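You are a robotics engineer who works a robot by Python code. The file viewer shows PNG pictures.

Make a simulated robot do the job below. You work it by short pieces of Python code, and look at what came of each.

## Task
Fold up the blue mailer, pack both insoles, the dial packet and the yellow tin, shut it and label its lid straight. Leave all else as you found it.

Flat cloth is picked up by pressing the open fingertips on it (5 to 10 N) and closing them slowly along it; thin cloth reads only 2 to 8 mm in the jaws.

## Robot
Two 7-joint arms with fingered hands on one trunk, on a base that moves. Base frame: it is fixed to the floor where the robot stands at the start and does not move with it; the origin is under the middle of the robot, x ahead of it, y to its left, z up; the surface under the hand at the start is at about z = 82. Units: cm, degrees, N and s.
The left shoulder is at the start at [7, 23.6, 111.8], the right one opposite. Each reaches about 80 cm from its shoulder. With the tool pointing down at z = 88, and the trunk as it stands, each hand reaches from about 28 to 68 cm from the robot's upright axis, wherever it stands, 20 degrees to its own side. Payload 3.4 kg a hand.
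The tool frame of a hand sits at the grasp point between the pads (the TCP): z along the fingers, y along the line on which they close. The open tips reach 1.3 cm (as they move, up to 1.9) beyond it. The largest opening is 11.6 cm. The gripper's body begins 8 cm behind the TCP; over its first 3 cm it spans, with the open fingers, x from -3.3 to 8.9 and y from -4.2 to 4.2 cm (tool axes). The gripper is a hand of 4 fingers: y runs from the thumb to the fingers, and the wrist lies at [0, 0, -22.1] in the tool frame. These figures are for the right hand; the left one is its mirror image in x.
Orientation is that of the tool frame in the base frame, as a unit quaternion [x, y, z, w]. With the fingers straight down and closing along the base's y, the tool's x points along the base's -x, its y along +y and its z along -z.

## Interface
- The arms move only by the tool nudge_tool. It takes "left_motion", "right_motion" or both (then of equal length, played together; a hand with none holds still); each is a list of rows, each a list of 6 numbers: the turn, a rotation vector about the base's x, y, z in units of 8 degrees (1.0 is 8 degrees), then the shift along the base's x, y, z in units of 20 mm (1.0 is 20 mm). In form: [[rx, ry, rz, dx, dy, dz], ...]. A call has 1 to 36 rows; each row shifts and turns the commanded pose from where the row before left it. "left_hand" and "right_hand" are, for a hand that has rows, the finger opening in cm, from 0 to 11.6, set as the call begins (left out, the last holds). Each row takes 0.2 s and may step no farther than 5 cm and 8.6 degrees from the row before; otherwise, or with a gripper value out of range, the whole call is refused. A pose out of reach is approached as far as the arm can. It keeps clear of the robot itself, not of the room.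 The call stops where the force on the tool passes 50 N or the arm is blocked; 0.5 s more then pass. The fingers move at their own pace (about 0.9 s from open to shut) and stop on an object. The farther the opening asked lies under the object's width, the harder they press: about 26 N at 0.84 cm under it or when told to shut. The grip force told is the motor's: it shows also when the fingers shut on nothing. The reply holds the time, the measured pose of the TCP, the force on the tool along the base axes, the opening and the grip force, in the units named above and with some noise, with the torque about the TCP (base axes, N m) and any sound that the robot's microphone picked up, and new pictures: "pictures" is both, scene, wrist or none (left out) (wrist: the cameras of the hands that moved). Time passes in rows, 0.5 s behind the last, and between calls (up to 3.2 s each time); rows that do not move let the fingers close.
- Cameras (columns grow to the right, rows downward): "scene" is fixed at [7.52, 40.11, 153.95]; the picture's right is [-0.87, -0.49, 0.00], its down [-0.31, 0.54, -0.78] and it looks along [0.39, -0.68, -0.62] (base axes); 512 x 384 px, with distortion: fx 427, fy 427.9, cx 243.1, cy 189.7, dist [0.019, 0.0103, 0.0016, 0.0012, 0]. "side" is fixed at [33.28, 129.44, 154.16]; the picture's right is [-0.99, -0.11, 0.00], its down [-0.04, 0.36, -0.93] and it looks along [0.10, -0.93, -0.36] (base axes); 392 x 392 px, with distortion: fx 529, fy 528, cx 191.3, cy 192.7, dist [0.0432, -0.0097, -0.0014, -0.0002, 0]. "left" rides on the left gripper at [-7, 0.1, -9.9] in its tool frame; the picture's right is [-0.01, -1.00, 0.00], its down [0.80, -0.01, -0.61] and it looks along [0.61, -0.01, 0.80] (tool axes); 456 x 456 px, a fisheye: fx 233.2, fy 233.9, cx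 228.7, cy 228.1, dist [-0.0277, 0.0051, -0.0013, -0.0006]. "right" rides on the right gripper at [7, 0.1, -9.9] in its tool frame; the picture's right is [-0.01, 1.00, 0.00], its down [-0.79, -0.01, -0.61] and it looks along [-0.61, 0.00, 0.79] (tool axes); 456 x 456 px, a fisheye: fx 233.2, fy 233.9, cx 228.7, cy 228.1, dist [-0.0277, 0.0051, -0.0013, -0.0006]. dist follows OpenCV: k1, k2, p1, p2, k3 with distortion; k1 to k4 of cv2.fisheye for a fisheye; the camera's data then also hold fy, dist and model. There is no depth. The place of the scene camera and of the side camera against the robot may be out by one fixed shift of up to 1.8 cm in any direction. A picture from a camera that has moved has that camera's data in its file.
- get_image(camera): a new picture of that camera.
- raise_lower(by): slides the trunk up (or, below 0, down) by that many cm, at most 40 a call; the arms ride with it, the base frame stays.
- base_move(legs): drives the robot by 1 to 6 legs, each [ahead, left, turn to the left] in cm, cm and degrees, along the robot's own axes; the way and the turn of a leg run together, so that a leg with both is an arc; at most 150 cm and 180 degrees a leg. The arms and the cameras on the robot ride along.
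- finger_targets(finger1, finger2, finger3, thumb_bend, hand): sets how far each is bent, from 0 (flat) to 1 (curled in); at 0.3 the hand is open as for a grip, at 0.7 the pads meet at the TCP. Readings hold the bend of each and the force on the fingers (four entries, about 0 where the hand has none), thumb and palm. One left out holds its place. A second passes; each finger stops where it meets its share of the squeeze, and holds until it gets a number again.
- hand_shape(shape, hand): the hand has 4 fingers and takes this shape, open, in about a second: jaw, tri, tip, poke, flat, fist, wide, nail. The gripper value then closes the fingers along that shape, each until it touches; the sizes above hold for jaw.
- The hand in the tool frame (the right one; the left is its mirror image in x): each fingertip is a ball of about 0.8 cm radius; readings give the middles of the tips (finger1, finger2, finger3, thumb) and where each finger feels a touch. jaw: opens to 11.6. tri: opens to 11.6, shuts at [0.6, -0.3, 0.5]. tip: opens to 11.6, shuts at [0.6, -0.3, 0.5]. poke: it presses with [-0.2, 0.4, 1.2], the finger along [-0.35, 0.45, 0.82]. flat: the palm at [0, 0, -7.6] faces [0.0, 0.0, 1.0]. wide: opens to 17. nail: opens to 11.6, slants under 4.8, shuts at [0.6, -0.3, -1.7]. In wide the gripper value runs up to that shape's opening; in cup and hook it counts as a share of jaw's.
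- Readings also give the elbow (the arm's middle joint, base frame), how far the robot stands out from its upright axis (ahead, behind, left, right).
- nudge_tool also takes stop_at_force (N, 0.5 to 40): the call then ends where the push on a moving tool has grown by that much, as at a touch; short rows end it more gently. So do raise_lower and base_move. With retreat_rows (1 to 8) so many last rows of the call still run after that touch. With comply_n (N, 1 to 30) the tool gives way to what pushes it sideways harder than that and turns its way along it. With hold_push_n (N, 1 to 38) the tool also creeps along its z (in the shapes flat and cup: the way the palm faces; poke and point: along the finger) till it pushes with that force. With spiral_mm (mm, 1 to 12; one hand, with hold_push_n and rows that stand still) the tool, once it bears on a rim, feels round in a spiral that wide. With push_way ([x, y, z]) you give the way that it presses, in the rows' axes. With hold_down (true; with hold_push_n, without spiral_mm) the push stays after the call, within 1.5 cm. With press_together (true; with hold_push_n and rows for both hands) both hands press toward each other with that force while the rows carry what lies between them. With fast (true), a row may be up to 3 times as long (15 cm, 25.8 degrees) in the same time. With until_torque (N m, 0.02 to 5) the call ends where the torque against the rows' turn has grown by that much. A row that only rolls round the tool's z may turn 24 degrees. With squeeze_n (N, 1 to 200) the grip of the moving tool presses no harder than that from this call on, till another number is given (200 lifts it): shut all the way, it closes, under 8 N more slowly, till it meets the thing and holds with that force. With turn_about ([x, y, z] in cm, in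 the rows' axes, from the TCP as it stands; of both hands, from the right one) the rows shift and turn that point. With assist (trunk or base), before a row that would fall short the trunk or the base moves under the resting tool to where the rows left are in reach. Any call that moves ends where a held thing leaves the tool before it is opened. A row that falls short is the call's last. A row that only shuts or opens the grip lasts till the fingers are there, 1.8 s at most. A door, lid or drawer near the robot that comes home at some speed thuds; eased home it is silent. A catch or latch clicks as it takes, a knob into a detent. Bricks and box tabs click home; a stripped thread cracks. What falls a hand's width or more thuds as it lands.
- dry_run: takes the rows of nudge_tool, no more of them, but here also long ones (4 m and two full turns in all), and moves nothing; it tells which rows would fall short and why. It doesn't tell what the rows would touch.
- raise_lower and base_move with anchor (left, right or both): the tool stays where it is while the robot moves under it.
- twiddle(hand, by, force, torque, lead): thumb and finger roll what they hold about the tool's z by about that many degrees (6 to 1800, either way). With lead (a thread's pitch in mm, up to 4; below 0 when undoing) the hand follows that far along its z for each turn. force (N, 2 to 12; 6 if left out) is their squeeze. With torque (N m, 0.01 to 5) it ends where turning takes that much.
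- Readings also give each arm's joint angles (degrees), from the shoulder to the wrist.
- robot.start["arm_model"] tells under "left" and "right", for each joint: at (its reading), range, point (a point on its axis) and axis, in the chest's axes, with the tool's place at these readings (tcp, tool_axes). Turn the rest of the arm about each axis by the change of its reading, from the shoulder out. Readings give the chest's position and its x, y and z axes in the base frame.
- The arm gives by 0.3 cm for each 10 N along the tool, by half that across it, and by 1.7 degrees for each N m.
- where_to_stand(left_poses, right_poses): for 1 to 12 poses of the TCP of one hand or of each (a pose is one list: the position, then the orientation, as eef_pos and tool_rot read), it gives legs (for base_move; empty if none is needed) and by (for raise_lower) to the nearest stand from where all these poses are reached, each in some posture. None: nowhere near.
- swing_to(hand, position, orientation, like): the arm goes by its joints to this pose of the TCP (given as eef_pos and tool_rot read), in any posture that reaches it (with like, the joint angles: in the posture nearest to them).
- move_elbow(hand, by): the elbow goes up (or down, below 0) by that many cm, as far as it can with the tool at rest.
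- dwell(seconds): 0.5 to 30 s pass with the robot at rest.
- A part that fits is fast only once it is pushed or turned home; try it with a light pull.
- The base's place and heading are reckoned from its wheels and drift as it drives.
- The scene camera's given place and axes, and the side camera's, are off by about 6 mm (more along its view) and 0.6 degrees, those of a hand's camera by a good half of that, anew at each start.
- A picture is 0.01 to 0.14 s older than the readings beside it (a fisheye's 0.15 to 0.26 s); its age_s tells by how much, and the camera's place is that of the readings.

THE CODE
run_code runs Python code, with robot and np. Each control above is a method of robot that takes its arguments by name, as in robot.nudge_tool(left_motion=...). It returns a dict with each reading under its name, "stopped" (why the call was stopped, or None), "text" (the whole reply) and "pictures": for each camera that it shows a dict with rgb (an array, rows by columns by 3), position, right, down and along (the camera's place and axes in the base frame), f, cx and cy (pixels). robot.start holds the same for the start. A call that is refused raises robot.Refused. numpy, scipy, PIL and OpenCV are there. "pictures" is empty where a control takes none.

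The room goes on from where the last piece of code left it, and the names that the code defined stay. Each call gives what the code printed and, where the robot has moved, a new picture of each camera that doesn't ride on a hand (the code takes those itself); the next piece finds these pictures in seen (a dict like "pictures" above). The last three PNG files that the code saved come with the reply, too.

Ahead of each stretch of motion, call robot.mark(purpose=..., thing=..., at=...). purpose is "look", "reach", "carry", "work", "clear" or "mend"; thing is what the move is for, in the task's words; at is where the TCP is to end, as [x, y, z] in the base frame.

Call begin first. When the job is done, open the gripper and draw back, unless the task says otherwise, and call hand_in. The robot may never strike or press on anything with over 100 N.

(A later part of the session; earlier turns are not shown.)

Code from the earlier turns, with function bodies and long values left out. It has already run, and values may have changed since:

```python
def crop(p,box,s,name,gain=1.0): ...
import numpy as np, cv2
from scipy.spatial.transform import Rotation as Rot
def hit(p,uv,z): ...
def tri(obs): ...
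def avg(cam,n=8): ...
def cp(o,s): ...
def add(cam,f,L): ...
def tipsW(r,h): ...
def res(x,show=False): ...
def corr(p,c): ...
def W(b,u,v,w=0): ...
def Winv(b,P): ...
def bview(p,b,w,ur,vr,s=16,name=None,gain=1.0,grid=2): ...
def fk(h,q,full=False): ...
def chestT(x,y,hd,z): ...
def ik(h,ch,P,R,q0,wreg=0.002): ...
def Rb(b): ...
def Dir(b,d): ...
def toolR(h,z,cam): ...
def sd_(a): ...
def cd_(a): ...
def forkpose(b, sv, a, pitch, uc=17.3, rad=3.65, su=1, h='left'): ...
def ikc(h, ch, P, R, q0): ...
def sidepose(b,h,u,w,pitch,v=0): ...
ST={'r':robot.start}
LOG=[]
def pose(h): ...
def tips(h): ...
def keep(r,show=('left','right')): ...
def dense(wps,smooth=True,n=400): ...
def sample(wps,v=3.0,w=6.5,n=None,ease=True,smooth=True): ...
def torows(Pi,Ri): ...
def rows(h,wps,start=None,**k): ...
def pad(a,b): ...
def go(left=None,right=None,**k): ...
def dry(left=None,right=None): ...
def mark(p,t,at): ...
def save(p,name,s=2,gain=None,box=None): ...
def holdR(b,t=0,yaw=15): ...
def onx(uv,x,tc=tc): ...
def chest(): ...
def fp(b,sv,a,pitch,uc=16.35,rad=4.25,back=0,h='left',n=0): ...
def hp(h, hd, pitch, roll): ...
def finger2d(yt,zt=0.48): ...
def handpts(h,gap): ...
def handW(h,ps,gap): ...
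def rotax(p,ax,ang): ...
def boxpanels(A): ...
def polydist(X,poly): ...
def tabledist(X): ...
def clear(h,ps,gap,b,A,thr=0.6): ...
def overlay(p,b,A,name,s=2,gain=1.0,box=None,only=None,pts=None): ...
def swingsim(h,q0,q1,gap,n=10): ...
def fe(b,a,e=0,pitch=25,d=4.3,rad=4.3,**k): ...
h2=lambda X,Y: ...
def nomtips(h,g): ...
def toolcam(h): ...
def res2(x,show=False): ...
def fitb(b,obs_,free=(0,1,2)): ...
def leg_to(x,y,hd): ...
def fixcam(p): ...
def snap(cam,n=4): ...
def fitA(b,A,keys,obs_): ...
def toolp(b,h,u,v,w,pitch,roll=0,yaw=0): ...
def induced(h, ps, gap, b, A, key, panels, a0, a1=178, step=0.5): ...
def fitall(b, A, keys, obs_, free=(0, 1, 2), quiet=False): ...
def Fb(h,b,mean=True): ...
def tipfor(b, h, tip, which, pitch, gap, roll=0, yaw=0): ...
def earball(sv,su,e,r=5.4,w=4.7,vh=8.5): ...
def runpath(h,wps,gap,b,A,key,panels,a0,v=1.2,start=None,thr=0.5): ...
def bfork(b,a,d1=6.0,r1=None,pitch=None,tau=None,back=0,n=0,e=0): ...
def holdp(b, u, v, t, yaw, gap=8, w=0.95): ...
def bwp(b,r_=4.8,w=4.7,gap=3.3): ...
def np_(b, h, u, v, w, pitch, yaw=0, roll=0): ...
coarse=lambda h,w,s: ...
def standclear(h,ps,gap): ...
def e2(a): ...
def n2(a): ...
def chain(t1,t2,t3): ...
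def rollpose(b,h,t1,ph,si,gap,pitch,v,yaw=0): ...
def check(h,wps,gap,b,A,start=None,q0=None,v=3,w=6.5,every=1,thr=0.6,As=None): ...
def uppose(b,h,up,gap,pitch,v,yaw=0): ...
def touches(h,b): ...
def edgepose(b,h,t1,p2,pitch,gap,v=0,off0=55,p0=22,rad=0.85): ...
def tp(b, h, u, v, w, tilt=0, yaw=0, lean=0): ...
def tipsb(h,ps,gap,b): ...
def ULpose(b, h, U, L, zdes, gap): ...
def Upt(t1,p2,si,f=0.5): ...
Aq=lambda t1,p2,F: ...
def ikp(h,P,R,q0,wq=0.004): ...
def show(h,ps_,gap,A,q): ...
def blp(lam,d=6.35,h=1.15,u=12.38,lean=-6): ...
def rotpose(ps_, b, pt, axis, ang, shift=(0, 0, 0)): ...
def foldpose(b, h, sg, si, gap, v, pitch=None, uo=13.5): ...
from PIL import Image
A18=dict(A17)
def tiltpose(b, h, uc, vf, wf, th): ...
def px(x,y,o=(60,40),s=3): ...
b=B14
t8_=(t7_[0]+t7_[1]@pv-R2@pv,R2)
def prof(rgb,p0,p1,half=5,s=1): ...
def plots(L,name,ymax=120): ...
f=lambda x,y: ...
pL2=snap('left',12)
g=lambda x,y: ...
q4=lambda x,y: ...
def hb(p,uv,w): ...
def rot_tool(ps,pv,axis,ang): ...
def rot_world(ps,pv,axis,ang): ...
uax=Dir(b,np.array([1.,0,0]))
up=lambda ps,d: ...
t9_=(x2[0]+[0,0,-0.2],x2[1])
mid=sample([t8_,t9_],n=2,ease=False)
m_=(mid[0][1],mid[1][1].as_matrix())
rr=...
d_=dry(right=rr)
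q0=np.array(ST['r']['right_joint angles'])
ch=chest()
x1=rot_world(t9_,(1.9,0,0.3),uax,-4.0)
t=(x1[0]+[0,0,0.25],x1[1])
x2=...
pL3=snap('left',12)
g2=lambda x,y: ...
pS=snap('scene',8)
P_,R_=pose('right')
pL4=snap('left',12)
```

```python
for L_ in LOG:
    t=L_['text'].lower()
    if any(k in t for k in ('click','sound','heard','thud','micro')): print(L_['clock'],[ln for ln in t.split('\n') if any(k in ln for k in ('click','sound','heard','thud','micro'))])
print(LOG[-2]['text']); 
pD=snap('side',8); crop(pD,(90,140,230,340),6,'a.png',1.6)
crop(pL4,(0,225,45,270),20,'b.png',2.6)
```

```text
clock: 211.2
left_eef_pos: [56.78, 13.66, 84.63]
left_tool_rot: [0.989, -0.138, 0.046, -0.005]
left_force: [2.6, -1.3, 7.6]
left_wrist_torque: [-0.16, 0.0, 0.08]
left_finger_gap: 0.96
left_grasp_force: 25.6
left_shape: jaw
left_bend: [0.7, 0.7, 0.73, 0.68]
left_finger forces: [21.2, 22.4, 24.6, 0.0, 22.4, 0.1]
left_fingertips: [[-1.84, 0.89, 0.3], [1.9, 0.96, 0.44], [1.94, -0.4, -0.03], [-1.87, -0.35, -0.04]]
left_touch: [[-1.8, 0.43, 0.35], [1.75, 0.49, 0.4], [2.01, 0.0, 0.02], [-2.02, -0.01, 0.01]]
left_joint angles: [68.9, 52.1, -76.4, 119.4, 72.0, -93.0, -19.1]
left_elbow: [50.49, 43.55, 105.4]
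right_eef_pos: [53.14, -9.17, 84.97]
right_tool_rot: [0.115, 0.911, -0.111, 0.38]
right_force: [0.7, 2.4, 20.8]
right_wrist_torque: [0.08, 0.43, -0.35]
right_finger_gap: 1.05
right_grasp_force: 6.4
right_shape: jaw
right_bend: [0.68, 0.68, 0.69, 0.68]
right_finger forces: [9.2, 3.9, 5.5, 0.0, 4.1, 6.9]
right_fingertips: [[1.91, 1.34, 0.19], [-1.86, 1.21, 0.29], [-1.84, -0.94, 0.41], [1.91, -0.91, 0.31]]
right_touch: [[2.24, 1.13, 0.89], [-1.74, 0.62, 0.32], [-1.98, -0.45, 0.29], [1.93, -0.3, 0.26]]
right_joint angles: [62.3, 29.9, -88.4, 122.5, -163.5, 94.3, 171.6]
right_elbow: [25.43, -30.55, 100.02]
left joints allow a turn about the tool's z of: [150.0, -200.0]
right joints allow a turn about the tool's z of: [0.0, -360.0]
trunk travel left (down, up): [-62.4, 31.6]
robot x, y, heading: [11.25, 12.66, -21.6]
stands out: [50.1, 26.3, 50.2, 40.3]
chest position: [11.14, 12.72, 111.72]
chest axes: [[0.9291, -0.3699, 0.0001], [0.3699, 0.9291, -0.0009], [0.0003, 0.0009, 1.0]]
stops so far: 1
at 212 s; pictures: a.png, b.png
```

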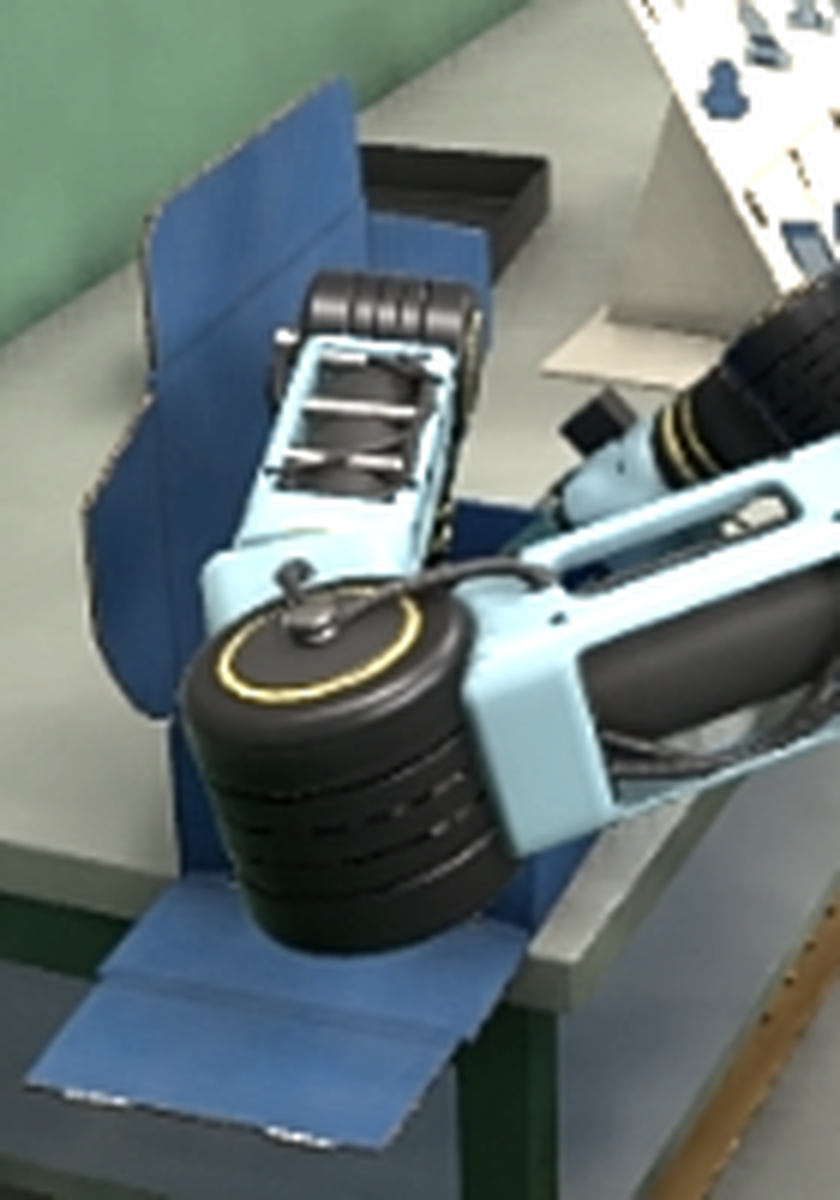

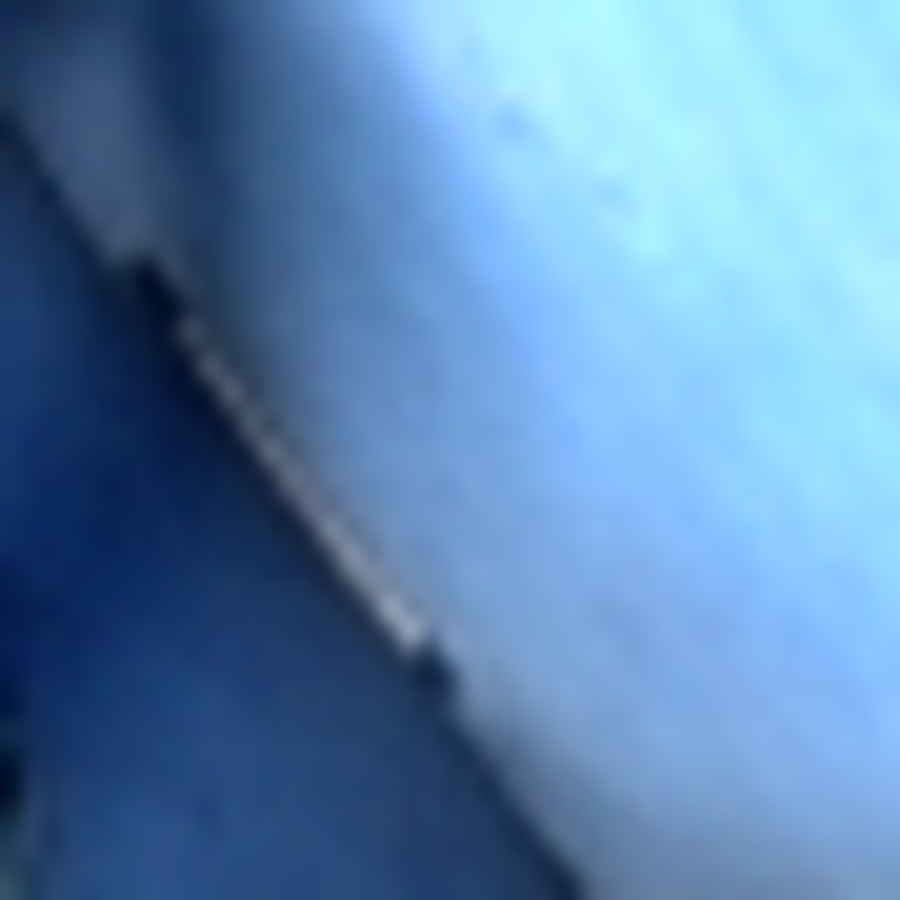

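```python
for L_ in LOG[-9:]:
    P_=np.array(L_['right_eef_pos']); R_=Rot.from_quat(L_['right_tool_rot']).as_matrix()
    ft=P_+np.array(L_['right_fingertips'])@R_.T; um=Winv(b,ft).mean(0)[0]
    T=lambda u,v,w:((W(b,u,v,w)-P_)@R_).round(2).tolist()
    F=np.array(L_['right_force']); Tq=np.array(L_['right_wrist_torque']); Rb_=np.stack([Dir(b,np.array(e,float)) for e in ((1,0,0),(0,1,0),(0,0,1))])
    print(L_['clock'],'palm',L_['right_finger forces'][5],'um %.2f'%um,'strip end',T(um+.4,-7.6,7.44),'v-6',T(um+.4,-6,7.44),'v-4.5',T(um+.4,-4.5,7.44),'outer',T(um-.3,-7.95,7.35),'F',(Rb_@F).round(1),'T',(Rb_@Tq).round(2))
```

```text
198.2 palm 0.1 um -12.05 strip end [4.36, 0.6, -7.98] v-6 [3.1, 0.6, -7.0] v-4.5 [1.92, 0.61, -6.07] outer [4.69, -0.1, -8.12] F [1.4 0.2 0.8] T [ 0.04  0.02 -0.08]
201.3 palm 3.0 um -12.14 strip end [3.54, 0.64, -8.83] v-6 [2.29, 0.64, -7.83] v-4.5 [1.12, 0.63, -6.89] outer [3.87, -0.06, -8.98] F [-2.9  1.3 23.3] T [ 0.17  0.07 -0.01]
202.8 palm 11.4 um -12.06 strip end [3.51, 0.65, -9.13] v-6 [2.25, 0.64, -8.15] v-4.5 [1.07, 0.63, -7.22] outer [3.85, -0.05, -9.28] F [-3.6  4.2 34. ] T [0.69 0.21 0.  ]
203.9 palm 27.0 um -12.14 strip end [3.33, 0.66, -9.17] v-6 [2.11, 0.64, -8.14] v-4.5 [0.96, 0.62, -7.18] outer [3.67, -0.04, -9.33] F [-5.8 -1.  24.9] T [2.35 0.05 0.1 ]
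204.6 palm 30.1 um -12.17 strip end [3.35, 0.66, -9.2] v-6 [2.12, 0.64, -8.18] v-4.5 [0.97, 0.62, -7.22] outer [3.68, -0.04, -9.36] F [-4.5 -1.  23. ] T [2.31 0.08 0.08]
207.2 palm 26.5 um -12.09 strip end [3.35, 0.72, -9.15] v-6 [2.13, 0.7, -8.12] v-4.5 [0.98, 0.69, -7.15] outer [3.68, 0.03, -9.31] F [-5.7 -0.9 25.7] T [2.28 0.15 0.22]
209.0 palm 25.9 um -12.11 strip end [3.33, 0.7, -9.15] v-6 [2.1, 0.68, -8.12] v-4.5 [0.96, 0.67, -7.15] outer [3.65, 0.0, -9.32] F [-3.1  0.7 25.1] T [2.3  0.07 0.13]
211.2 palm 6.9 um -11.82 strip end [2.88, -0.76, -9.58] v-6 [1.76, -0.62, -8.44] v-4.5 [0.72, -0.49, -7.37] outer [3.2, -1.47, -9.67] F [ 2.5  0.2 20.8] T [ 0.44 -0.01 -0.35]
212.3 palm 8.9 um -12.00 strip end [2.83, -0.89, -9.76] v-6 [1.72, -0.76, -8.62] v-4.5 [0.68, -0.63, -7.55] outer [3.16, -1.61, -9.85] F [ 0.3  1.2 23.8] T [ 0.45 -0.05 -0.26]
at 212 s; pictures: none, as the robot has not moved
```

```python
t10_=up(t9_,-0.2)
x2=rot_tool(t9_,(0,0.17,0.4),(1,0,0),-3.0); x2=(x2[0]+0.1*uax,x2[1]); t11_=up(x2,1.5)
rr=rows('right',[up(t10_,0.9)],start=t10_,n=2,ease=False)+rows('right',[t11_],start=up(t10_,0.9),n=2,ease=False)
mark('work','blue mailer, right tabs',t11_[0])
r=go(right=rr,right_hand=0,squeeze_n=5)
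print(Winv(b,tips('right')).round(2)); print(touches('right',b))
pL5=snap('left',12); pR=snap('right',6); pS=snap('scene',8)
I1=crop(pL4,(0,225,45,270),16,'t.png',2.6); I2=crop(pL5,(0,225,45,270),16,'t.png',2.6)
J=Image.new('RGB',(1440,720)); J.paste(I1,(0,0)); J.paste(I2,(720,0)); J.save('a.png')
crop(pR,(60,100,400,456),3,'b.png',3.0); crop(pS,(140,205,225,295),11,'c.png',2.0)
```

```text
t 213.7 stopped: None
  | right joints allow a turn about the tool's z of: [0.0, -360.0]
  | stops so far: 1
  left P [56.72, 13.53, 84.65] F [-3.0, -2.8, 8.5] T [-0.23, 0.01, 0.03] gap 0.98 grip 25.8 ff [21.4, 23.2, 25.4, 0.0, 22.1, 0.1] q [68.8, 52.3, -76.4, 120.0, 72.0, -92.9, -18.9]
    left_touch [[-1.83, 0.43, 0.25], [1.72, 0.54, 0.45], [2.0, -0.01, 0.05], [-2.0, 0.09, 0.04]]
  right P [53.32, -9.21, 85.61] F [3.9, 3.7, 0.5] T [-0.47, 0.28, -0.86] gap 1.04 grip 5.0 ff [0.6, 1.9, 4.1, 0.0, 4.9, 9.8] q [63.4, 31.3, -88.3, 123.9, -162.3, 92.9, 171.6]
    right_touch [[1.89, 0.41, 0.39], [-1.89, 0.48, 0.45], [-1.89, -0.39, 0.33], [1.97, -0.46, 0.29]]
[[-10.93   0.51   1.83]
 [-10.77   3.06   4.55]
 [-13.1    3.06   4.62]
 [-13.11   0.39   1.92]]
[(0, [-11.63, 0.48, 1.81], [-0.7, -0.03, -0.02]), (1, [-11.49, 3.15, 4.48], [-0.72, 0.09, -0.07]), (2, [-12.33, 3.01, 4.65], [0.76, -0.05, 0.03]), (3, [-12.48, 0.29, 1.91], [0.63, -0.1, -0.01])]
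at 214 s; pictures: scene, side, a.png, b.png, c.png
```

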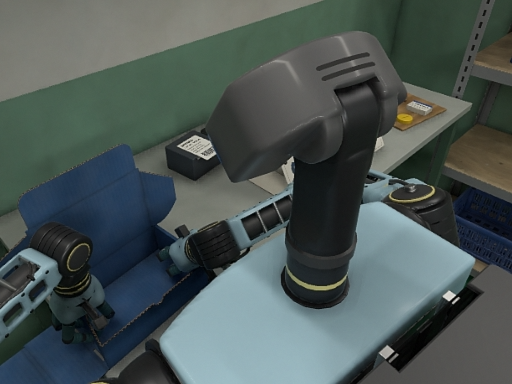

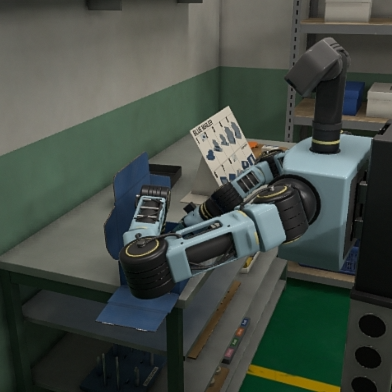

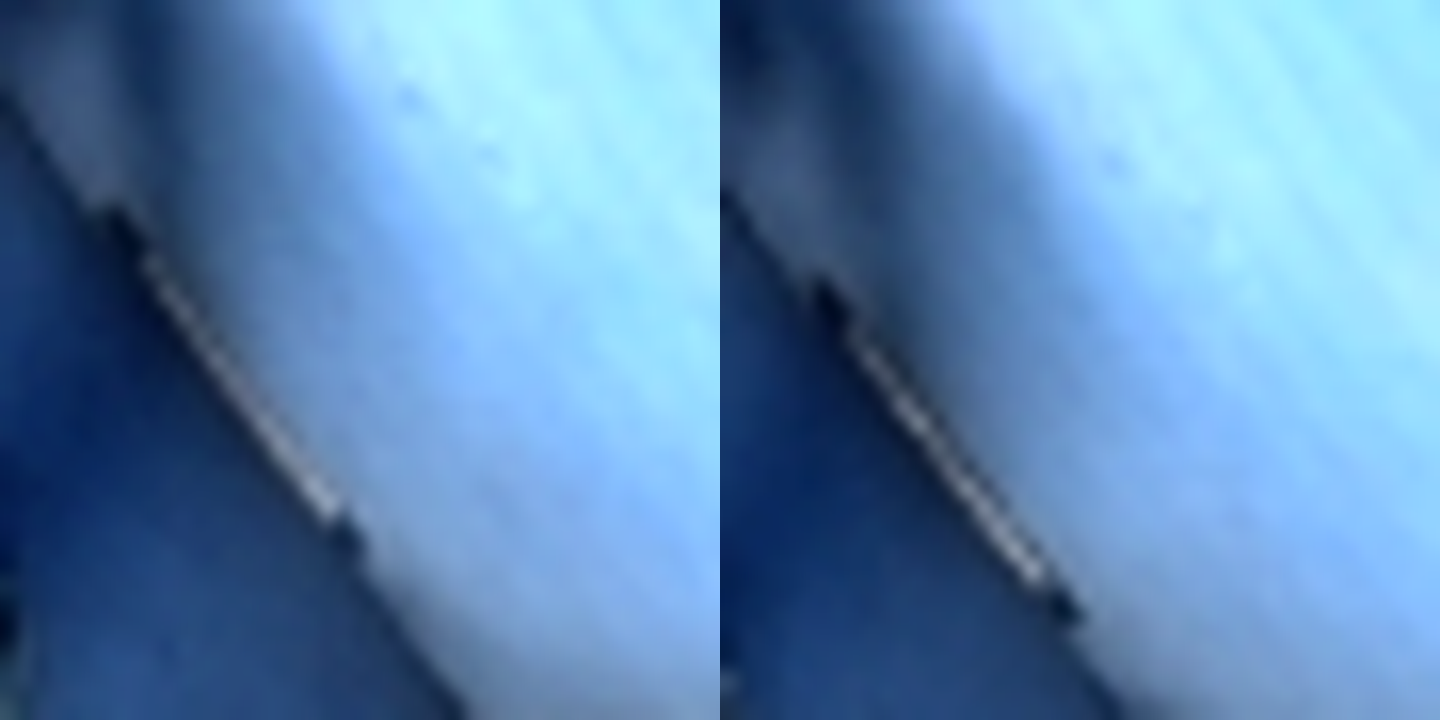

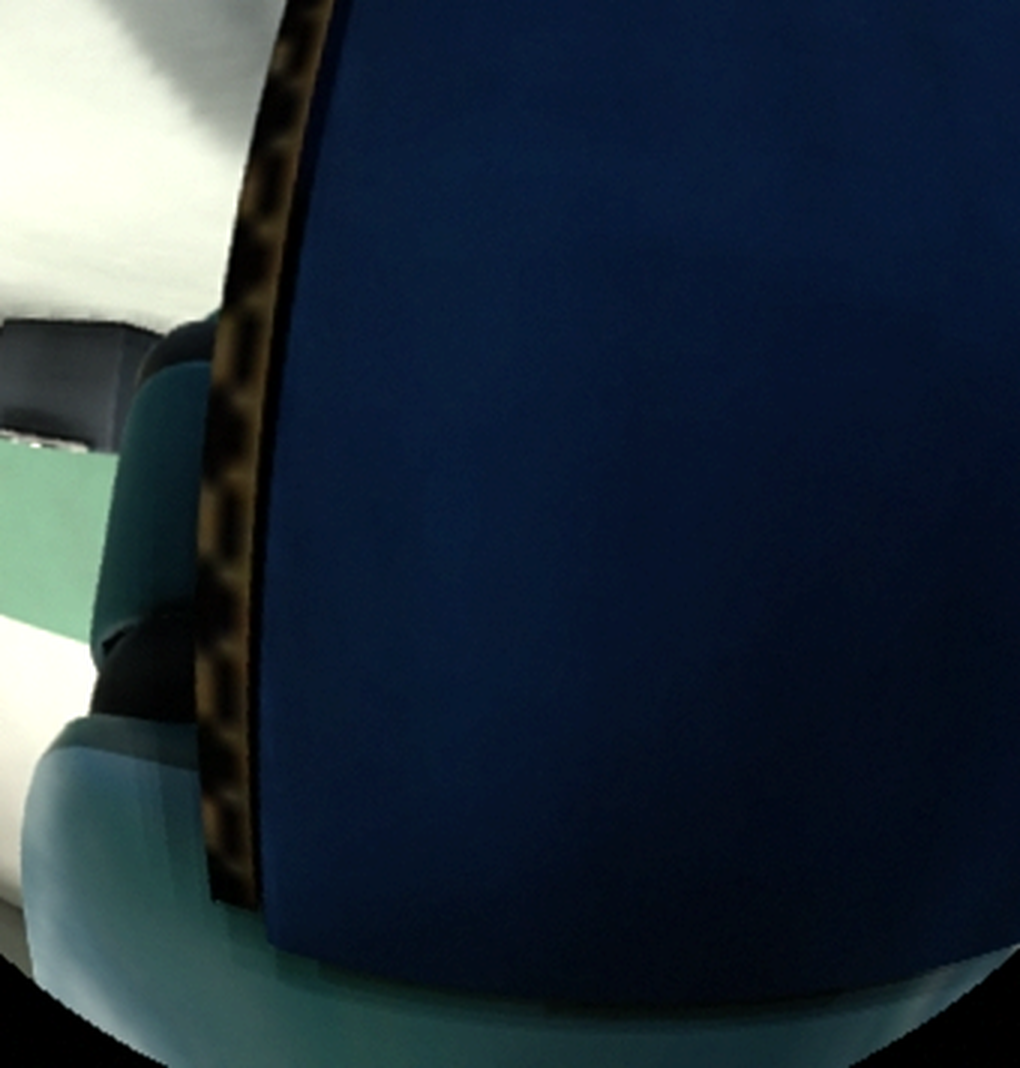

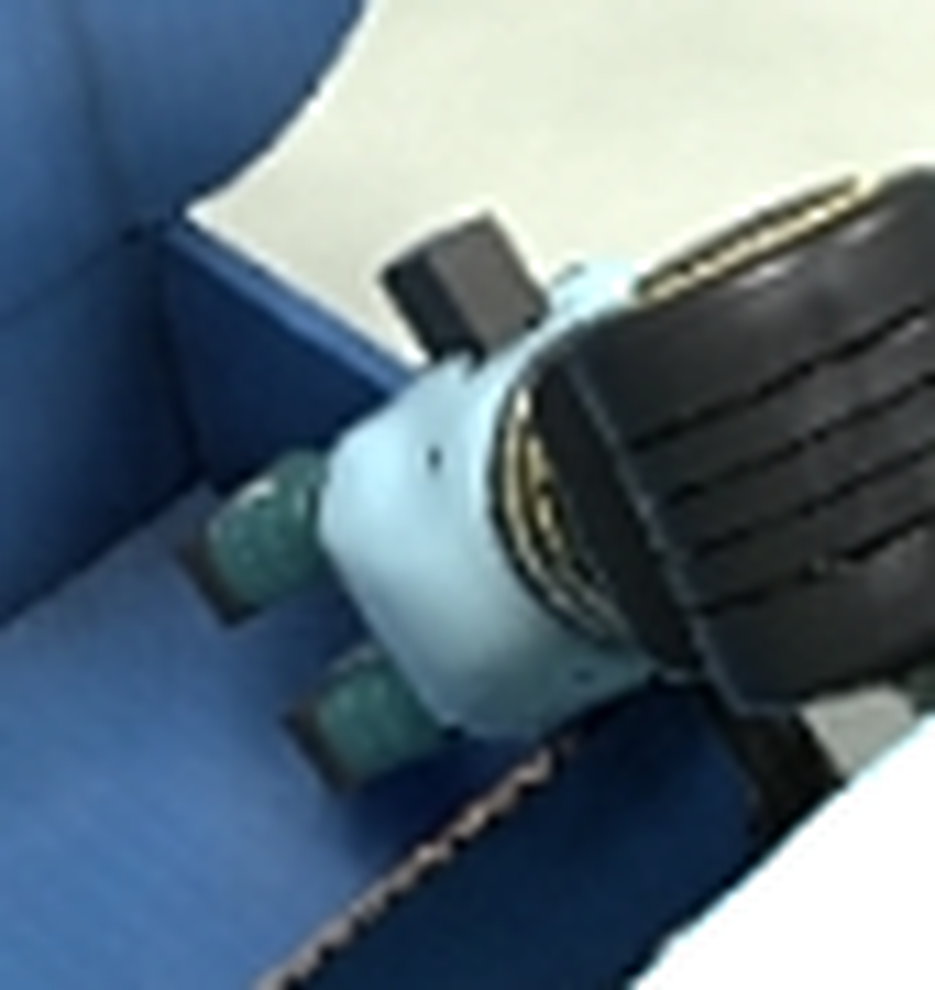

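```python
tR=tiltpose(b,'right',-12.05,0.3,1.0,30)
Xo,ro,No=handW('right',(tR[0]+[0,0,0.25],tR[1]),0.6)
Ax=dict(A18); Ax.update(F=86,B=88,eFL=75,eBL=75,sR=90,iR=90,eFR=90,eBR=90,lid=0,wR=58)
PAN=boxpanels(Ax)
def tippose(b,h,idx,pt,pitch,yaw,roll,gap=0):
    ps=np_(b,h,0,0,0,pitch,yaw,roll); T=tipsb(h,ps,gap,b)
    return ps[0]+W(b,*pt)-W(b,*T[idx]),ps[1]
ps=np_(b,'left',0,0,0,50); print(tipsb('left',ps,0,b).round(2))
res=[]
S_,N=handpts('left',0); N=np.array(N)
for idx in (0,1,2,3):
  for v in (3,4,5,6):
    for pitch in (35,45,55,65,75):
      for yaw in (-10,0,10,20,30,45,60):
        for roll in (-40,-20,0,20,40,60):
            ps=tippose(b,'left',idx,(-11.65,v,8.2),pitch,yaw,roll)
            X,rr_,_=handW('left',ps,0); Xb=Winv(b,X)
            far=np.linalg.norm(Xb-[-11.65,v,8.2],axis=1)>1.0
            c1=(np.linalg.norm(X[:,None]-Xo[None],axis=2)-rr_[:,None]-ro[None]).min()
            if c1<0.3: continue
            c2=min((polydist(Xb,PAN[k])-rr_-.1).min() for k in ('lid','B','flap'))
            c3=(polydist(Xb,PAN['wR'])-rr_-.1).min()
            c4=min((polydist(Xb[far],PAN[k])-rr_[far]-.1).min() for k in ('sR','iR','oR'))
            res.append((min(c1,c2,c3+0.3,c4*2),idx,v,pitch,yaw,roll,c1,c2,c3,c4))
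res.sort(reverse=True)
q0=np.array(ST['r']['left_joint angles'])
for x in res[:25]:
    ps=tippose(b,'left',x[1],(-11.65,x[2],8.2),*x[3:6]); q,ep,er,el=ikc('left',chest(),ps[0],ps[1],q0)
    print(np.round(x,1),q.round(0),round(ep,1),round(er,1),Winv(b,el).round(0))
```

```text
[[-0.61 -1.9   0.51]
 [-0.61  1.9   0.51]
 [ 0.61  1.9  -0.51]
 [ 0.61 -1.9  -0.51]]
[ -0.7   3.    4.   55.   20.  -20.    0.3  -0.7  -1.    0.7] [ 68.  26. -69.  99.  68. -69. -13.] 0.0 0.0 [28. -8. 21.]
[-0.8  3.   4.  55.  20.   0.   0.3 -0.8 -1.   0.8] [ 66.  27. -67.  99.  67. -70.   5.] 0.0 0.0 [29. -9. 20.]
[ -0.8   3.    5.   35.   30.  -20.    0.5  -0.8  -0.8   0.9] [ 54.  35. -64. 113.  46. -51.   1.] 0.0 0.0 [ 33. -12.  17.]
[-0.9  0.   6.  75.  30.  20.   0.5 -0.9 -1.1  0.4] [ 74.  16. -69.  85.  69. -90.  34.] 0.0 0.0 [23. -7. 23.]
[ -0.9   0.    5.   75.   30.  -20.    0.5  -0.9  -1.1   0.9] [ 77.  15. -73.  83.  72. -88.  -6.] 0.0 0.0 [23. -7. 24.]
[-0.9  3.   6.  65.  60.   0.   0.5 -0.9 -1.   0.5] [ 70.  16. -69.  94.  52. -90.  49.] 0.0 0.0 [23. -8. 21.]
[ -0.9   3.    5.   45.   30.  -20.    0.6  -0.9  -1.    0.9] [ 62.  31. -67. 108.  54. -61.   1.] 0.0 0.0 [ 31. -10.  19.]
[ -0.9   0.    5.   45.   30.  -20.    0.7  -0.9  -0.1   0.6] [ 60.  33. -67. 109.  54. -60.  -0.] 0.0 0.0 [ 32. -10.  19.]
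[ -0.9   0.    5.   35.   30.  -20.    0.4  -0.9   0.1   0.4] [ 52.  37. -64. 113.  46. -49.   0.] 0.0 0.0 [ 34. -13.  16.]
[-0.9  3.   4.  65.  10.   0.   0.9 -0.9 -1.   0.3] [ 72.  19. -69.  87.  75. -79.  -8.] 0.0 0.0 [25. -7. 23.]
[ -0.9   0.    5.   55.   30.  -20.    1.   -0.9  -0.8   0.7] [ 67.  28. -69. 103.  61. -70.  -1.] 0.0 0.0 [29. -9. 21.]
[ -0.9   0.    6.   35.   30.  -40.    0.9  -0.9  -0.7   0.5] [ 58.  37. -69. 110.  49. -46. -18.] 0.0 0.0 [ 34. -11.  18.]
[ -1.    3.    5.   35.   20.  -20.    0.6  -1.   -0.9   1. ] [ 57.  36. -65. 107.  63. -46. -17.] 0.0 0.0 [ 33. -11.  18.]
[ -1.    0.    6.   55.   20.  -40.    1.2  -1.   -1.1   0.7] [ 70.  27. -70.  95.  71. -67. -37.] 0.0 0.0 [28. -8. 22.]
[-1.   0.   6.  65.  20.   0.   1.7 -1.  -1.1  0.8] [ 71.  22. -69.  90.  71. -78.   2.] 0.0 0.0 [26. -8. 22.]
[ -1.    3.    6.   35.   30.  -20.    0.6  -1.   -0.6   0.9] [ 54.  35. -64. 110.  48. -50.  -0.] 0.0 0.0 [ 33. -12.  17.]
[-1.   3.   6.  65.  20.  60.   1.  -1.  -0.9  0.2] [ 66.  21. -63.  91.  67. -82.  61.] 0.0 0.0 [26. -8. 20.]
[ -1.    3.    6.   45.   30.  -20.    0.3  -1.   -0.9   0.9] [ 62.  31. -67. 105.  55. -60.  -1.] 0.0 0.0 [ 30. -10.  19.]
[ -1.    0.    6.   35.   30.  -20.    1.4  -1.    0.2   0.4] [ 53.  37. -64. 111.  48. -48.  -1.] 0.0 0.0 [ 34. -12.  16.]
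[ -1.    3.    6.   75.   45.  -20.    1.1  -1.   -1.    0.3] [ 78.  11. -73.  79.  68. -89.   9.] 0.0 0.0 [21. -7. 25.]
[-1.   3.   6.  55.  20.  60.   0.6 -1.  -0.7  0.3] [ 59.  26. -59.  98.  64. -73.  60.] 0.0 0.0 [ 29. -10.  18.]
[-1.   3.   5.  45.  10.  20.   0.6 -1.  -0.5  0.9] [ 60.  31. -62.  97.  76. -60.   5.] 0.0 0.0 [ 31. -10.  18.]
[-1.   3.   6.  65.  45.  20.   0.5 -1.  -1.   0.5] [ 68.  18. -66.  95.  56. -86.  52.] 0.0 0.0 [25. -8. 21.]
[-1.   3.   6.  75.  45.  20.   0.9 -1.  -1.1  0.2] [ 76.  13. -71.  83.  66. -90.  49.] 0.0 0.0 [22. -7. 24.]
[-1.   3.   5.  75.  45.  20.   0.3 -1.  -1.1  0.2] [ 76.  14. -72.  86.  67. -90.  51.] 0.0 0.0 [22. -7. 24.]
at 214 s; pictures: none, as the robot has not moved
```

```python
def search(tR,vs=(0,1,2,3,4),top=12):
    Xo,ro,No=handW('right',tR,0.6); res=[]
    for idx in (2,3):
      for v in vs:
        for pitch in (40,50,60,70):
          for yaw in (-10,0,10,20,30):
            for roll in (-30,-15,0,15,30):
                ps=tippose(b,'left',idx,(-11.75,v,8.2),pitch,yaw,roll)
                X,rr_,_=handW('left',ps,0); Xb=Winv(b,X)
                T=tipsb('left',ps,0,b); far=(np.linalg.norm(Xb-T[2],axis=1)>1.0)&(np.linalg.norm(Xb-T[3],axis=1)>1.0)
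                c1=(np.linalg.norm(X[:,None]-Xo[None],axis=2)-rr_[:,None]-ro[None]).min()
                if c1<0.3: continue
                c2=min((polydist(Xb,PAN[k])-rr_-.1).min() for k in ('lid','B','flap'))
                c3=(polydist(Xb,PAN['wR'])-rr_-.1).min()
                c4=min((polydist(Xb[far],PAN[k])-rr_[far]-.1).min() for k in ('sR','iR','oR'))
                res.append((min(c1,c2,c3+0.3,c4*2),idx,v,pitch,yaw,roll,c1,c2,c3,c4))
    res.sort(reverse=True)
    for x in res[:top]:
        ps=tippose(b,'left',x[1],(-11.75,x[2],8.2),*x[3:6]); q,ep,er,el=ikc('left',chest(),ps[0],ps[1],np.array(ST['r']['left_joint angles']))
        print(np.round(x,1),q.round(0),round(ep,1),round(er,1),Winv(b,el).round(0))
for vf,wf,th in ((-4,2.5,25),(-5,2.2,15),(-3,3,33)):
    tR=tiltpose(b,'right',-12.1,vf,wf,th); print(vf,wf,th,clear('right',tR,0.6,b,Ax,1.0)); search(tR,top=7)
```

```text
-4 2.5 25 ['F:prox 0.96', 'eFR:tip -0.05', 'eBR:tip 0.53', 'oR:tip -0.35', 'iR:tip 0.05']
[ 0.5  3.   2.  40.  20.   0.   0.5  1.5  0.4  0.8] [ 55.  35. -63. 112.  59. -55.   7.] 0.0 0.0 [ 33. -12.  17.]
[ 0.5  3.   1.  40.  10.   0.   0.5  1.3  0.4  0.9] [ 56.  35. -63. 108.  72. -54.  -9.] 0.0 0.0 [ 33. -11.  18.]
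[ 0.5  2.   4.  40.   0.   0.   0.5  0.7  0.5  0.9] [ 57.  33. -62. 103.  84. -57. -24.] 0.0 0.0 [ 32. -11.  17.]
[ 0.5  3.   2.  40.  10.  15.   0.7  0.5  0.4  0.4] [ 55.  35. -62. 106.  73. -54.   3.] 0.0 0.0 [ 33. -11.  17.]
[ 0.4  3.   0.  50.   0.   0.   0.4  1.   0.1  0.9] [ 63.  29. -65. 101.  80. -66. -18.] 0.0 0.0 [30. -9. 19.]
[ 0.4  3.   2.  50.  20.  15.   0.4  0.6  0.7  0.7] [ 60.  30. -63. 108.  62. -67.  23.] 0.0 0.0 [ 31. -10.  18.]
[ 0.4  3.   1.  50.  10.   0.   0.8  1.1  0.1  0.9] [ 63.  30. -65. 104.  72. -65.  -5.] 0.0 0.0 [30. -9. 19.]
-5 2.2 15 ['F:prox 0.95', 'eFR:tip -0.05', 'oR:tip -0.35', 'iR:tip 0.05']
[ 0.7  3.   2.  40.  20.   0.   0.8  1.5  0.4  0.8] [ 55.  35. -63. 112.  59. -55.   7.] 0.0 0.0 [ 33. -12.  17.]
[ 0.5  3.   1.  50.  10.  15.   0.5  1.3  0.5  0.3] [ 61.  31. -64. 105.  72. -65.   9.] 0.0 0.0 [ 31. -10.  19.]
[ 0.5  3.   2.  40.  10.  15.   1.1  0.5  0.4  0.4] [ 55.  35. -62. 106.  73. -54.   3.] 0.0 0.0 [ 33. -11.  17.]
[ 0.4  2.   4.  40.   0.  15.   0.4  0.6  0.2  0.9] [ 57.  32. -61. 102.  83. -58.  -9.] 0.0 0.0 [ 32. -11.  17.]
[ 0.4  3.   1.  40.  10.   0.   0.4  1.3  0.4  0.9] [ 56.  35. -63. 108.  72. -54.  -9.] 0.0 0.0 [ 33. -11.  18.]
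[ 0.4  3.   1.  50.  10.   0.   0.5  1.1  0.1  0.9] [ 63.  30. -65. 104.  72. -65.  -5.] 0.0 0.0 [30. -9. 19.]
[ 0.3  3.   2.  40.  20.  15.   0.3  0.9  1.   0.7] [ 52.  35. -60. 112.  59. -56.  20.] 0.0 0.0 [ 33. -12.  16.]
-3 3 33 ['eFR:tip -0.05', 'eBR:tip 0.05', 'oR:tip -0.35', 'iR:tip 0.05']
[  0.4   3.    2.   40.   30.  -30.    0.5   2.    0.1   0.9] [ 58.  34. -68. 117.  46. -58.  -2.] 0.0 0.0 [ 32. -11.  18.]
[  0.4   3.    1.   40.   10.  -15.    0.6   1.6   0.1   0.9] [ 58.  35. -65. 108.  73. -53. -22.] 0.0 0.0 [ 33. -11.  18.]
[  0.3   3.    1.   40.    0.  -30.    0.3   1.    0.1   0.9] [ 58.  33. -62. 102.  84. -57. -54.] 0.0 0.0 [ 32. -11.  18.]
[  0.3   3.    2.   40.   20.  -15.    1.    1.7  -0.    0.9] [ 57.  35. -65. 112.  60. -54.  -6.] 0.0 0.0 [ 33. -11.  18.]
[ 0.2  3.   2.  50.  10.  15.   0.4  0.3 -0.1  0.3] [ 62.  30. -64. 102.  73. -65.   8.] 0.0 0.0 [ 30. -10.  19.]
[ 0.2  3.   3.  40.  20.   0.   0.5  0.5 -0.1  0.8] [ 55.  35. -63. 110.  61. -54.   5.] 0.0 0.0 [ 33. -11.  17.]
[ 0.2  3.   2.  40.  10.   0.   1.   0.3 -0.1  0.9] [ 57.  35. -63. 106.  74. -54. -11.] 0.0 0.0 [ 33. -11.  18.]
at 214 s; pictures: none, as the robot has not moved
```

```python
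def kpose(b,h,uc,vf,wf,th,lean):
    # front tips' middle at (uc,vf,wf); tilted to the front by th, leaned outward by lean about the line of the tips
    ps=tiltpose(b,h,uc,vf,wf,th); yb=Winv(b,ps[0]+ps[1][:,1])-Winv(b,ps[0]); out=np.sign(uc)*np.sign(yb[0])
    return rot_tool(ps,(0,0,0.48),(1,0,0),lean*out)
def linkgap(b,h,ps,gap,ue,we):
    b_,k_,t_=finger2d(gap/2+0.8,0.3); best=[]
    for x in (1.9,-1.9):
        for s in (1,-1):
            for nm,a,c,r0,r1 in (('prox',b_,k_,1.05,1.05),('dist',k_,t_,0.95,0.8)):
                f_=np.linspace(0,1,40)[:,None]; p=a+(c-a)*f_; X=Winv(b,ps[0]+np.c_[np.full(40,x),s*p[:,0],p[:,1]]@ps[1].T)
                d=np.hypot(X[:,0]-ue,X[:,2]-we)-(r0+(r1-r0)*f_[:,0]); i=d.argmin(); best.append((round(d[i],2),nm,x,s,round(f_[i,0],2),X[i].round(2).tolist(),round(np.degrees(np.arctan2(X[i,0]-ue,X[i,2]-we)))))
    return sorted(best)[:2]
from scipy.optimize import brentq
for th in (15,22,30):
  for ln in (28,32,36,40):
    gap=2.15/cd_(ln)-1.6
    wf=brentq(lambda w:linkgap(b,'right',kpose(b,'right',-12.3,0.3,w,th,ln),gap,-11.88,7.44)[0][0]-0.001,1.0,5.5,xtol=0.01) if linkgap(b,'right',kpose(b,'right',-12.3,0.3,1.0,th,ln),gap,-11.88,7.44)[0][0]<0 else np.nan
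    if np.isnan(wf): print(th,ln,'none'); continue
    ps=kpose(b,'right',-12.3,0.3,wf,th,ln); T=tipsb('right',ps,gap,b)
    q,ep,er,el=ikc('right',chest(),ps[0],ps[1],np.array(ST['r']['right_joint angles']))
    print(th,ln,'wf %.2f'%wf,'tips w',T[:,2].round(1),linkgap(b,'right',ps,gap,-11.88,7.44)[0],[c for c in clear('right',ps,gap,b,Ax,0.8) if c[:2] in('wR','li','ta','F:')],q.round(0),round(ep,1))
```

```text
Traceback (most recent call last):
  File "code152", line 18, in <module>
    wf=brentq(lambda w:linkgap(b,'right',kpose(b,'right',-12.3,0.3,w,th,ln),gap,-11.88,7.44)[0][0]-0.001,1.0,5.5,xtol=0.01) if linkgap(b,'right',kpose(b,'right',-12.3,0.3,1.0,th,ln),gap,-11.88,7.44)[0][0]<0 else np.nan
       ~~~~~~^^^^^^^^^^^^^^^^^^^^^^^^^^^^^^^^^^^^^^^^^^^^^^^^^^^^^^^^^^^^^^^^^^^^^^^^^^^^^^^^^^^^^^^^^^^^^^^^^^^^^^^^^^^^^^
ValueError: f(a) and f(b) must have different signs
at 214 s; pictures: none, as the robot has not moved
```

```python
for th in (15,25):
  for ln in (24,28,32,36):
    gap=2.15/cd_(ln)-1.6
    print(th,ln)
    for wf in (1.8,2.4,3.0,3.6):
        ps=kpose(b,'right',-12.3,0.3,wf,th,ln); T=tipsb('right',ps,gap,b)
        print('   wf',wf,'tips',T[[0,3]][:,[0,2]].round(1).tolist(),linkgap(b,'right',ps,gap,-11.88,7.44))
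    q,ep,er,el=ikc('right',chest(),ps[0],ps[1],np.array(ST['r']['right_joint angles']))
    print('  ',[c for c in clear('right',ps,gap,b,Ax,0.8) if c[:2] in('wR','li','ta','F:')],q.round(0),round(ep,1))
```

```text
15 24
   wf 1.8 tips [[-11.2, 2.3], [-13.4, 1.3]] [(np.float64(-0.11), 'prox', 1.9, 1, np.float64(0.62), [-11.16, -1.37, 8.04], 50), (np.float64(0.55), 'prox', -1.9, 1, np.float64(0.77), [-10.67, 2.44, 8.5], 49)]
   wf 2.4 tips [[-11.2, 2.9], [-13.4, 1.9]] [(np.float64(0.3), 'prox', 1.9, 1, np.float64(0.69), [-10.92, -1.3, 8.38], 46), (np.float64(0.68), 'dist', -1.9, 1, np.float64(0.31), [-10.36, 3.01, 6.98], 107)]
   wf 3.0 tips [[-11.2, 3.5], [-13.4, 2.5]] [(np.float64(0.52), 'dist', -1.9, 1, np.float64(0.44), [-10.54, 3.15, 7.03], 107), (np.float64(0.7), 'prox', 1.9, 1, np.float64(0.79), [-10.59, -1.21, 8.63], 47)]
   wf 3.6 tips [[-11.2, 4.1], [-13.4, 3.1]] [(np.float64(0.36), 'dist', -1.9, 1, np.float64(0.56), [-10.71, 3.3, 7.08], 107), (np.float64(0.62), 'dist', 1.9, 1, np.float64(0.33), [-10.4, -0.63, 7.09], 103)]
   ['wR:body 0.23'] [  56.   39.  -60.  108. -108.   76.  136.] 0.0
15 28
   wf 1.8 tips [[-11.2, 2.4], [-13.4, 1.2]] [(np.float64(-0.36), 'prox', 1.9, 1, np.float64(0.67), [-11.42, -1.35, 7.95], 42), (np.float64(0.35), 'prox', -1.9, 1, np.float64(0.82), [-10.9, 2.45, 8.45], 44)]
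   wf 2.4 tips [[-11.2, 3.0], [-13.4, 1.8]] [(np.float64(0.08), 'prox', 1.9, 1, np.float64(0.77), [-11.07, -1.26, 8.23], 46), (np.float64(0.41), 'dist', -1.9, 1, np.float64(0.28), [-10.58, 2.94, 7.24], 99)]
   wf 3.0 tips [[-11.2, 3.6], [-13.4, 2.4]] [(np.float64(0.3), 'dist', -1.9, 1, np.float64(0.44), [-10.73, 3.12, 7.16], 104), (np.float64(0.49), 'dist', 1.9, 1, np.float64(0.21), [-10.5, -0.82, 7.19], 100)]
   wf 3.6 tips [[-11.2, 4.2], [-13.4, 3.0]] [(np.float64(0.18), 'dist', -1.9, 1, np.float64(0.56), [-10.86, 3.27, 7.2], 103), (np.float64(0.37), 'dist', 1.9, 1, np.float64(0.33), [-10.63, -0.67, 7.23], 100)]
   ['wR:body 0.47'] [  53.   41.  -58.  107. -105.   73.  132.] 0.0
15 32
   wf 1.8 tips [[-11.2, 2.4], [-13.4, 1.2]] [(np.float64(-0.58), 'prox', 1.9, 1, np.float64(0.74), [-11.57, -1.31, 7.79], 41), (np.float64(0.18), 'prox', -1.9, 1, np.float64(0.87), [-11.1, 2.47, 8.4], 39)]
   wf 2.4 tips [[-11.2, 3.0], [-13.4, 1.8]] [(np.float64(-0.12), 'prox', 1.9, 1, np.float64(0.82), [-11.29, -1.24, 8.17], 39), (np.float64(0.15), 'dist', -1.9, 1, np.float64(0.28), [-10.83, 2.9, 7.37], 94)]
   wf 3.0 tips [[-11.2, 3.6], [-13.4, 2.4]] [(np.float64(0.07), 'dist', -1.9, 1, np.float64(0.44), [-10.93, 3.09, 7.29], 99), (np.float64(0.19), 'dist', 1.9, 1, np.float64(0.21), [-10.78, -0.86, 7.33], 96)]
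   wf 3.6 tips [[-11.2, 4.2], [-13.4, 3.0]] [(np.float64(0.0), 'dist', -1.9, 1, np.float64(0.56), [-11.02, 3.24, 7.32], 98), (np.float64(0.12), 'dist', 1.9, 1, np.float64(0.33), [-10.86, -0.71, 7.36], 95)]
   ['wR:body 0.20'] [  51.   41.  -55.  106. -102.   71.  128.] 0.0
15 36
   wf 1.8 tips [[-11.2, 2.6], [-13.4, 1.0]] [(np.float64(-0.77), 'prox', 1.9, 1, np.float64(0.82), [-11.69, -1.27, 7.65], 42), (np.float64(-0.09), 'dist', -1.9, 1, np.float64(0.18), [-11.05, 2.75, 7.35], 96)]
   wf 2.4 tips [[-11.2, 3.2], [-13.4, 1.6]] [(np.float64(-0.27), 'prox', 1.9, 1, np.float64(0.87), [-11.49, -1.23, 8.11], 30), (np.float64(-0.12), 'dist', -1.9, 1, np.float64(0.31), [-11.1, 2.9, 7.38], 94)]
   wf 3.0 tips [[-11.2, 3.8], [-13.4, 2.2]] [(np.float64(-0.14), 'dist', -1.9, 1, np.float64(0.44), [-11.14, 3.05, 7.41], 93), (np.float64(-0.1), 'dist', 1.9, 1, np.float64(0.21), [-11.06, -0.89, 7.46], 89)]
   wf 3.6 tips [[-11.2, 4.4], [-13.4, 2.8]] [(np.float64(-0.17), 'dist', -1.9, 1, np.float64(0.56), [-11.18, 3.21, 7.43], 91), (np.float64(-0.13), 'dist', 1.9, 1, np.float64(0.36), [-11.11, -0.71, 7.37], 95)]
   ['wR:body 0.13'] [ 47.  41. -52. 105. -99.  70. 124.] 0.0
25 24
   wf 1.8 tips [[-11.2, 2.2], [-13.4, 1.4]] [(np.float64(-0.38), 'prox', 1.9, 1, np.float64(0.54), [-11.4, -2.55, 7.91], 46), (np.float64(0.74), 'dist', -1.9, 1, np.float64(0.26), [-10.3, 2.07, 6.99], 106)]
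   wf 2.4 tips [[-11.2, 2.8], [-13.4, 2.0]] [(np.float64(0.04), 'prox', 1.9, 1, np.float64(0.64), [-11.08, -2.39, 8.18], 48), (np.float64(0.57), 'dist', -1.9, 1, np.float64(0.38), [-10.47, 2.31, 7.07], 105)]
   wf 3.0 tips [[-11.2, 3.4], [-13.4, 2.6]] [(np.float64(0.4), 'dist', -1.9, 1, np.float64(0.54), [-10.68, 2.6, 7.05], 108), (np.float64(0.46), 'prox', 1.9, 1, np.float64(0.72), [-10.84, -2.28, 8.53], 44)]
   wf 3.6 tips [[-11.2, 4.0], [-13.4, 3.2]] [(np.float64(0.23), 'dist', -1.9, 1, np.float64(0.67), [-10.85, 2.85, 7.13], 107), (np.float64(0.68), 'dist', 1.9, 1, np.float64(0.31), [-10.36, -1.27, 6.98], 107)]
   ['wR:dbox 0.52'] [  58.   46.  -67.  116. -115.   65.  140.] 0.0
25 28
   wf 1.8 tips [[-11.2, 2.3], [-13.4, 1.3]] [(np.float64(-0.65), 'prox', 1.9, 1, np.float64(0.62), [-11.6, -2.46, 7.73], 44), (np.float64(0.45), 'dist', -1.9, 1, np.float64(0.26), [-10.55, 2.01, 7.13], 103)]
   wf 2.4 tips [[-11.2, 2.9], [-13.4, 1.9]] [(np.float64(-0.2), 'prox', 1.9, 1, np.float64(0.69), [-11.34, -2.36, 8.1], 40), (np.float64(0.33), 'dist', -1.9, 1, np.float64(0.38), [-10.68, 2.26, 7.2], 101)]
   wf 3.0 tips [[-11.2, 3.5], [-13.4, 2.5]] [(np.float64(0.21), 'dist', -1.9, 1, np.float64(0.54), [-10.84, 2.55, 7.17], 105), (np.float64(0.25), 'prox', 1.9, 1, np.float64(0.79), [-10.99, -2.21, 8.39], 43)]
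   wf 3.6 tips [[-11.2, 4.1], [-13.4, 3.1]] [(np.float64(0.08), 'dist', -1.9, 1, np.float64(0.67), [-10.97, 2.8, 7.24], 102), (np.float64(0.42), 'dist', 1.9, 1, np.float64(0.28), [-10.58, -1.39, 7.21], 100)]
   [] [  56.   48.  -65.  115. -111.   61.  135.] 0.0
25 32
   wf 1.8 tips [[-11.2, 2.4], [-13.4, 1.2]] [(np.float64(-0.88), 'prox', 1.9, 1, np.float64(0.69), [-11.76, -2.39, 7.56], 44), (np.float64(0.17), 'dist', -1.9, 1, np.float64(0.26), [-10.81, 1.95, 7.25], 100)]
   wf 2.4 tips [[-11.2, 3.0], [-13.4, 1.8]] [(np.float64(-0.4), 'prox', 1.9, 1, np.float64(0.77), [-11.48, -2.29, 7.95], 38), (np.float64(0.1), 'dist', -1.9, 1, np.float64(0.38), [-10.9, 2.2, 7.32], 97)]
   wf 3.0 tips [[-11.2, 3.6], [-13.4, 2.4]] [(np.float64(0.02), 'dist', -1.9, 1, np.float64(0.54), [-11.0, 2.5, 7.28], 101), (np.float64(0.08), 'prox', 1.9, 1, np.float64(0.85), [-11.2, -2.19, 8.34], 37)]
   wf 3.6 tips [[-11.2, 4.2], [-13.4, 3.0]] [(np.float64(-0.06), 'dist', -1.9, 1, np.float64(0.67), [-11.09, 2.75, 7.34], 97), (np.float64(0.15), 'dist', 1.9, 1, np.float64(0.28), [-10.83, -1.44, 7.34], 95)]
   [] [  53.   49.  -62.  114. -107.   58.  130.] 0.0
25 36
   wf 1.8 tips [[-11.2, 2.5], [-13.4, 1.1]] [(np.float64(-1.02), 'prox', 1.9, 1, np.float64(0.77), [-11.89, -2.32, 7.42], -163), (np.float64(-0.11), 'dist', -1.9, 1, np.float64(0.26), [-11.08, 1.89, 7.37], 95)]
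   wf 2.4 tips [[-11.2, 3.1], [-13.4, 1.7]] [(np.float64(-0.57), 'prox', 1.9, 1, np.float64(0.85), [-11.59, -2.23, 7.82], 37), (np.float64(-0.13), 'dist', -1.9, 1, np.float64(0.38), [-11.12, 2.15, 7.43], 91)]
   wf 3.0 tips [[-11.2, 3.7], [-13.4, 2.3]] [(np.float64(-0.16), 'dist', -1.9, 1, np.float64(0.54), [-11.17, 2.45, 7.39], 94), (np.float64(-0.09), 'dist', 1.9, 1, np.float64(0.15), [-11.04, -1.75, 7.4], 93)]
   wf 3.6 tips [[-11.2, 4.3], [-13.4, 2.9]] [(np.float64(-0.19), 'dist', -1.9, 1, np.float64(0.67), [-11.22, 2.7, 7.45], 89), (np.float64(-0.12), 'dist', 1.9, 1, np.float64(0.28), [-11.09, -1.5, 7.46], 89)]
   [] [  49.   49.  -59.  113. -103.   57.  124.] 0.0
at 214 s; pictures: none, as the robot has not moved
```

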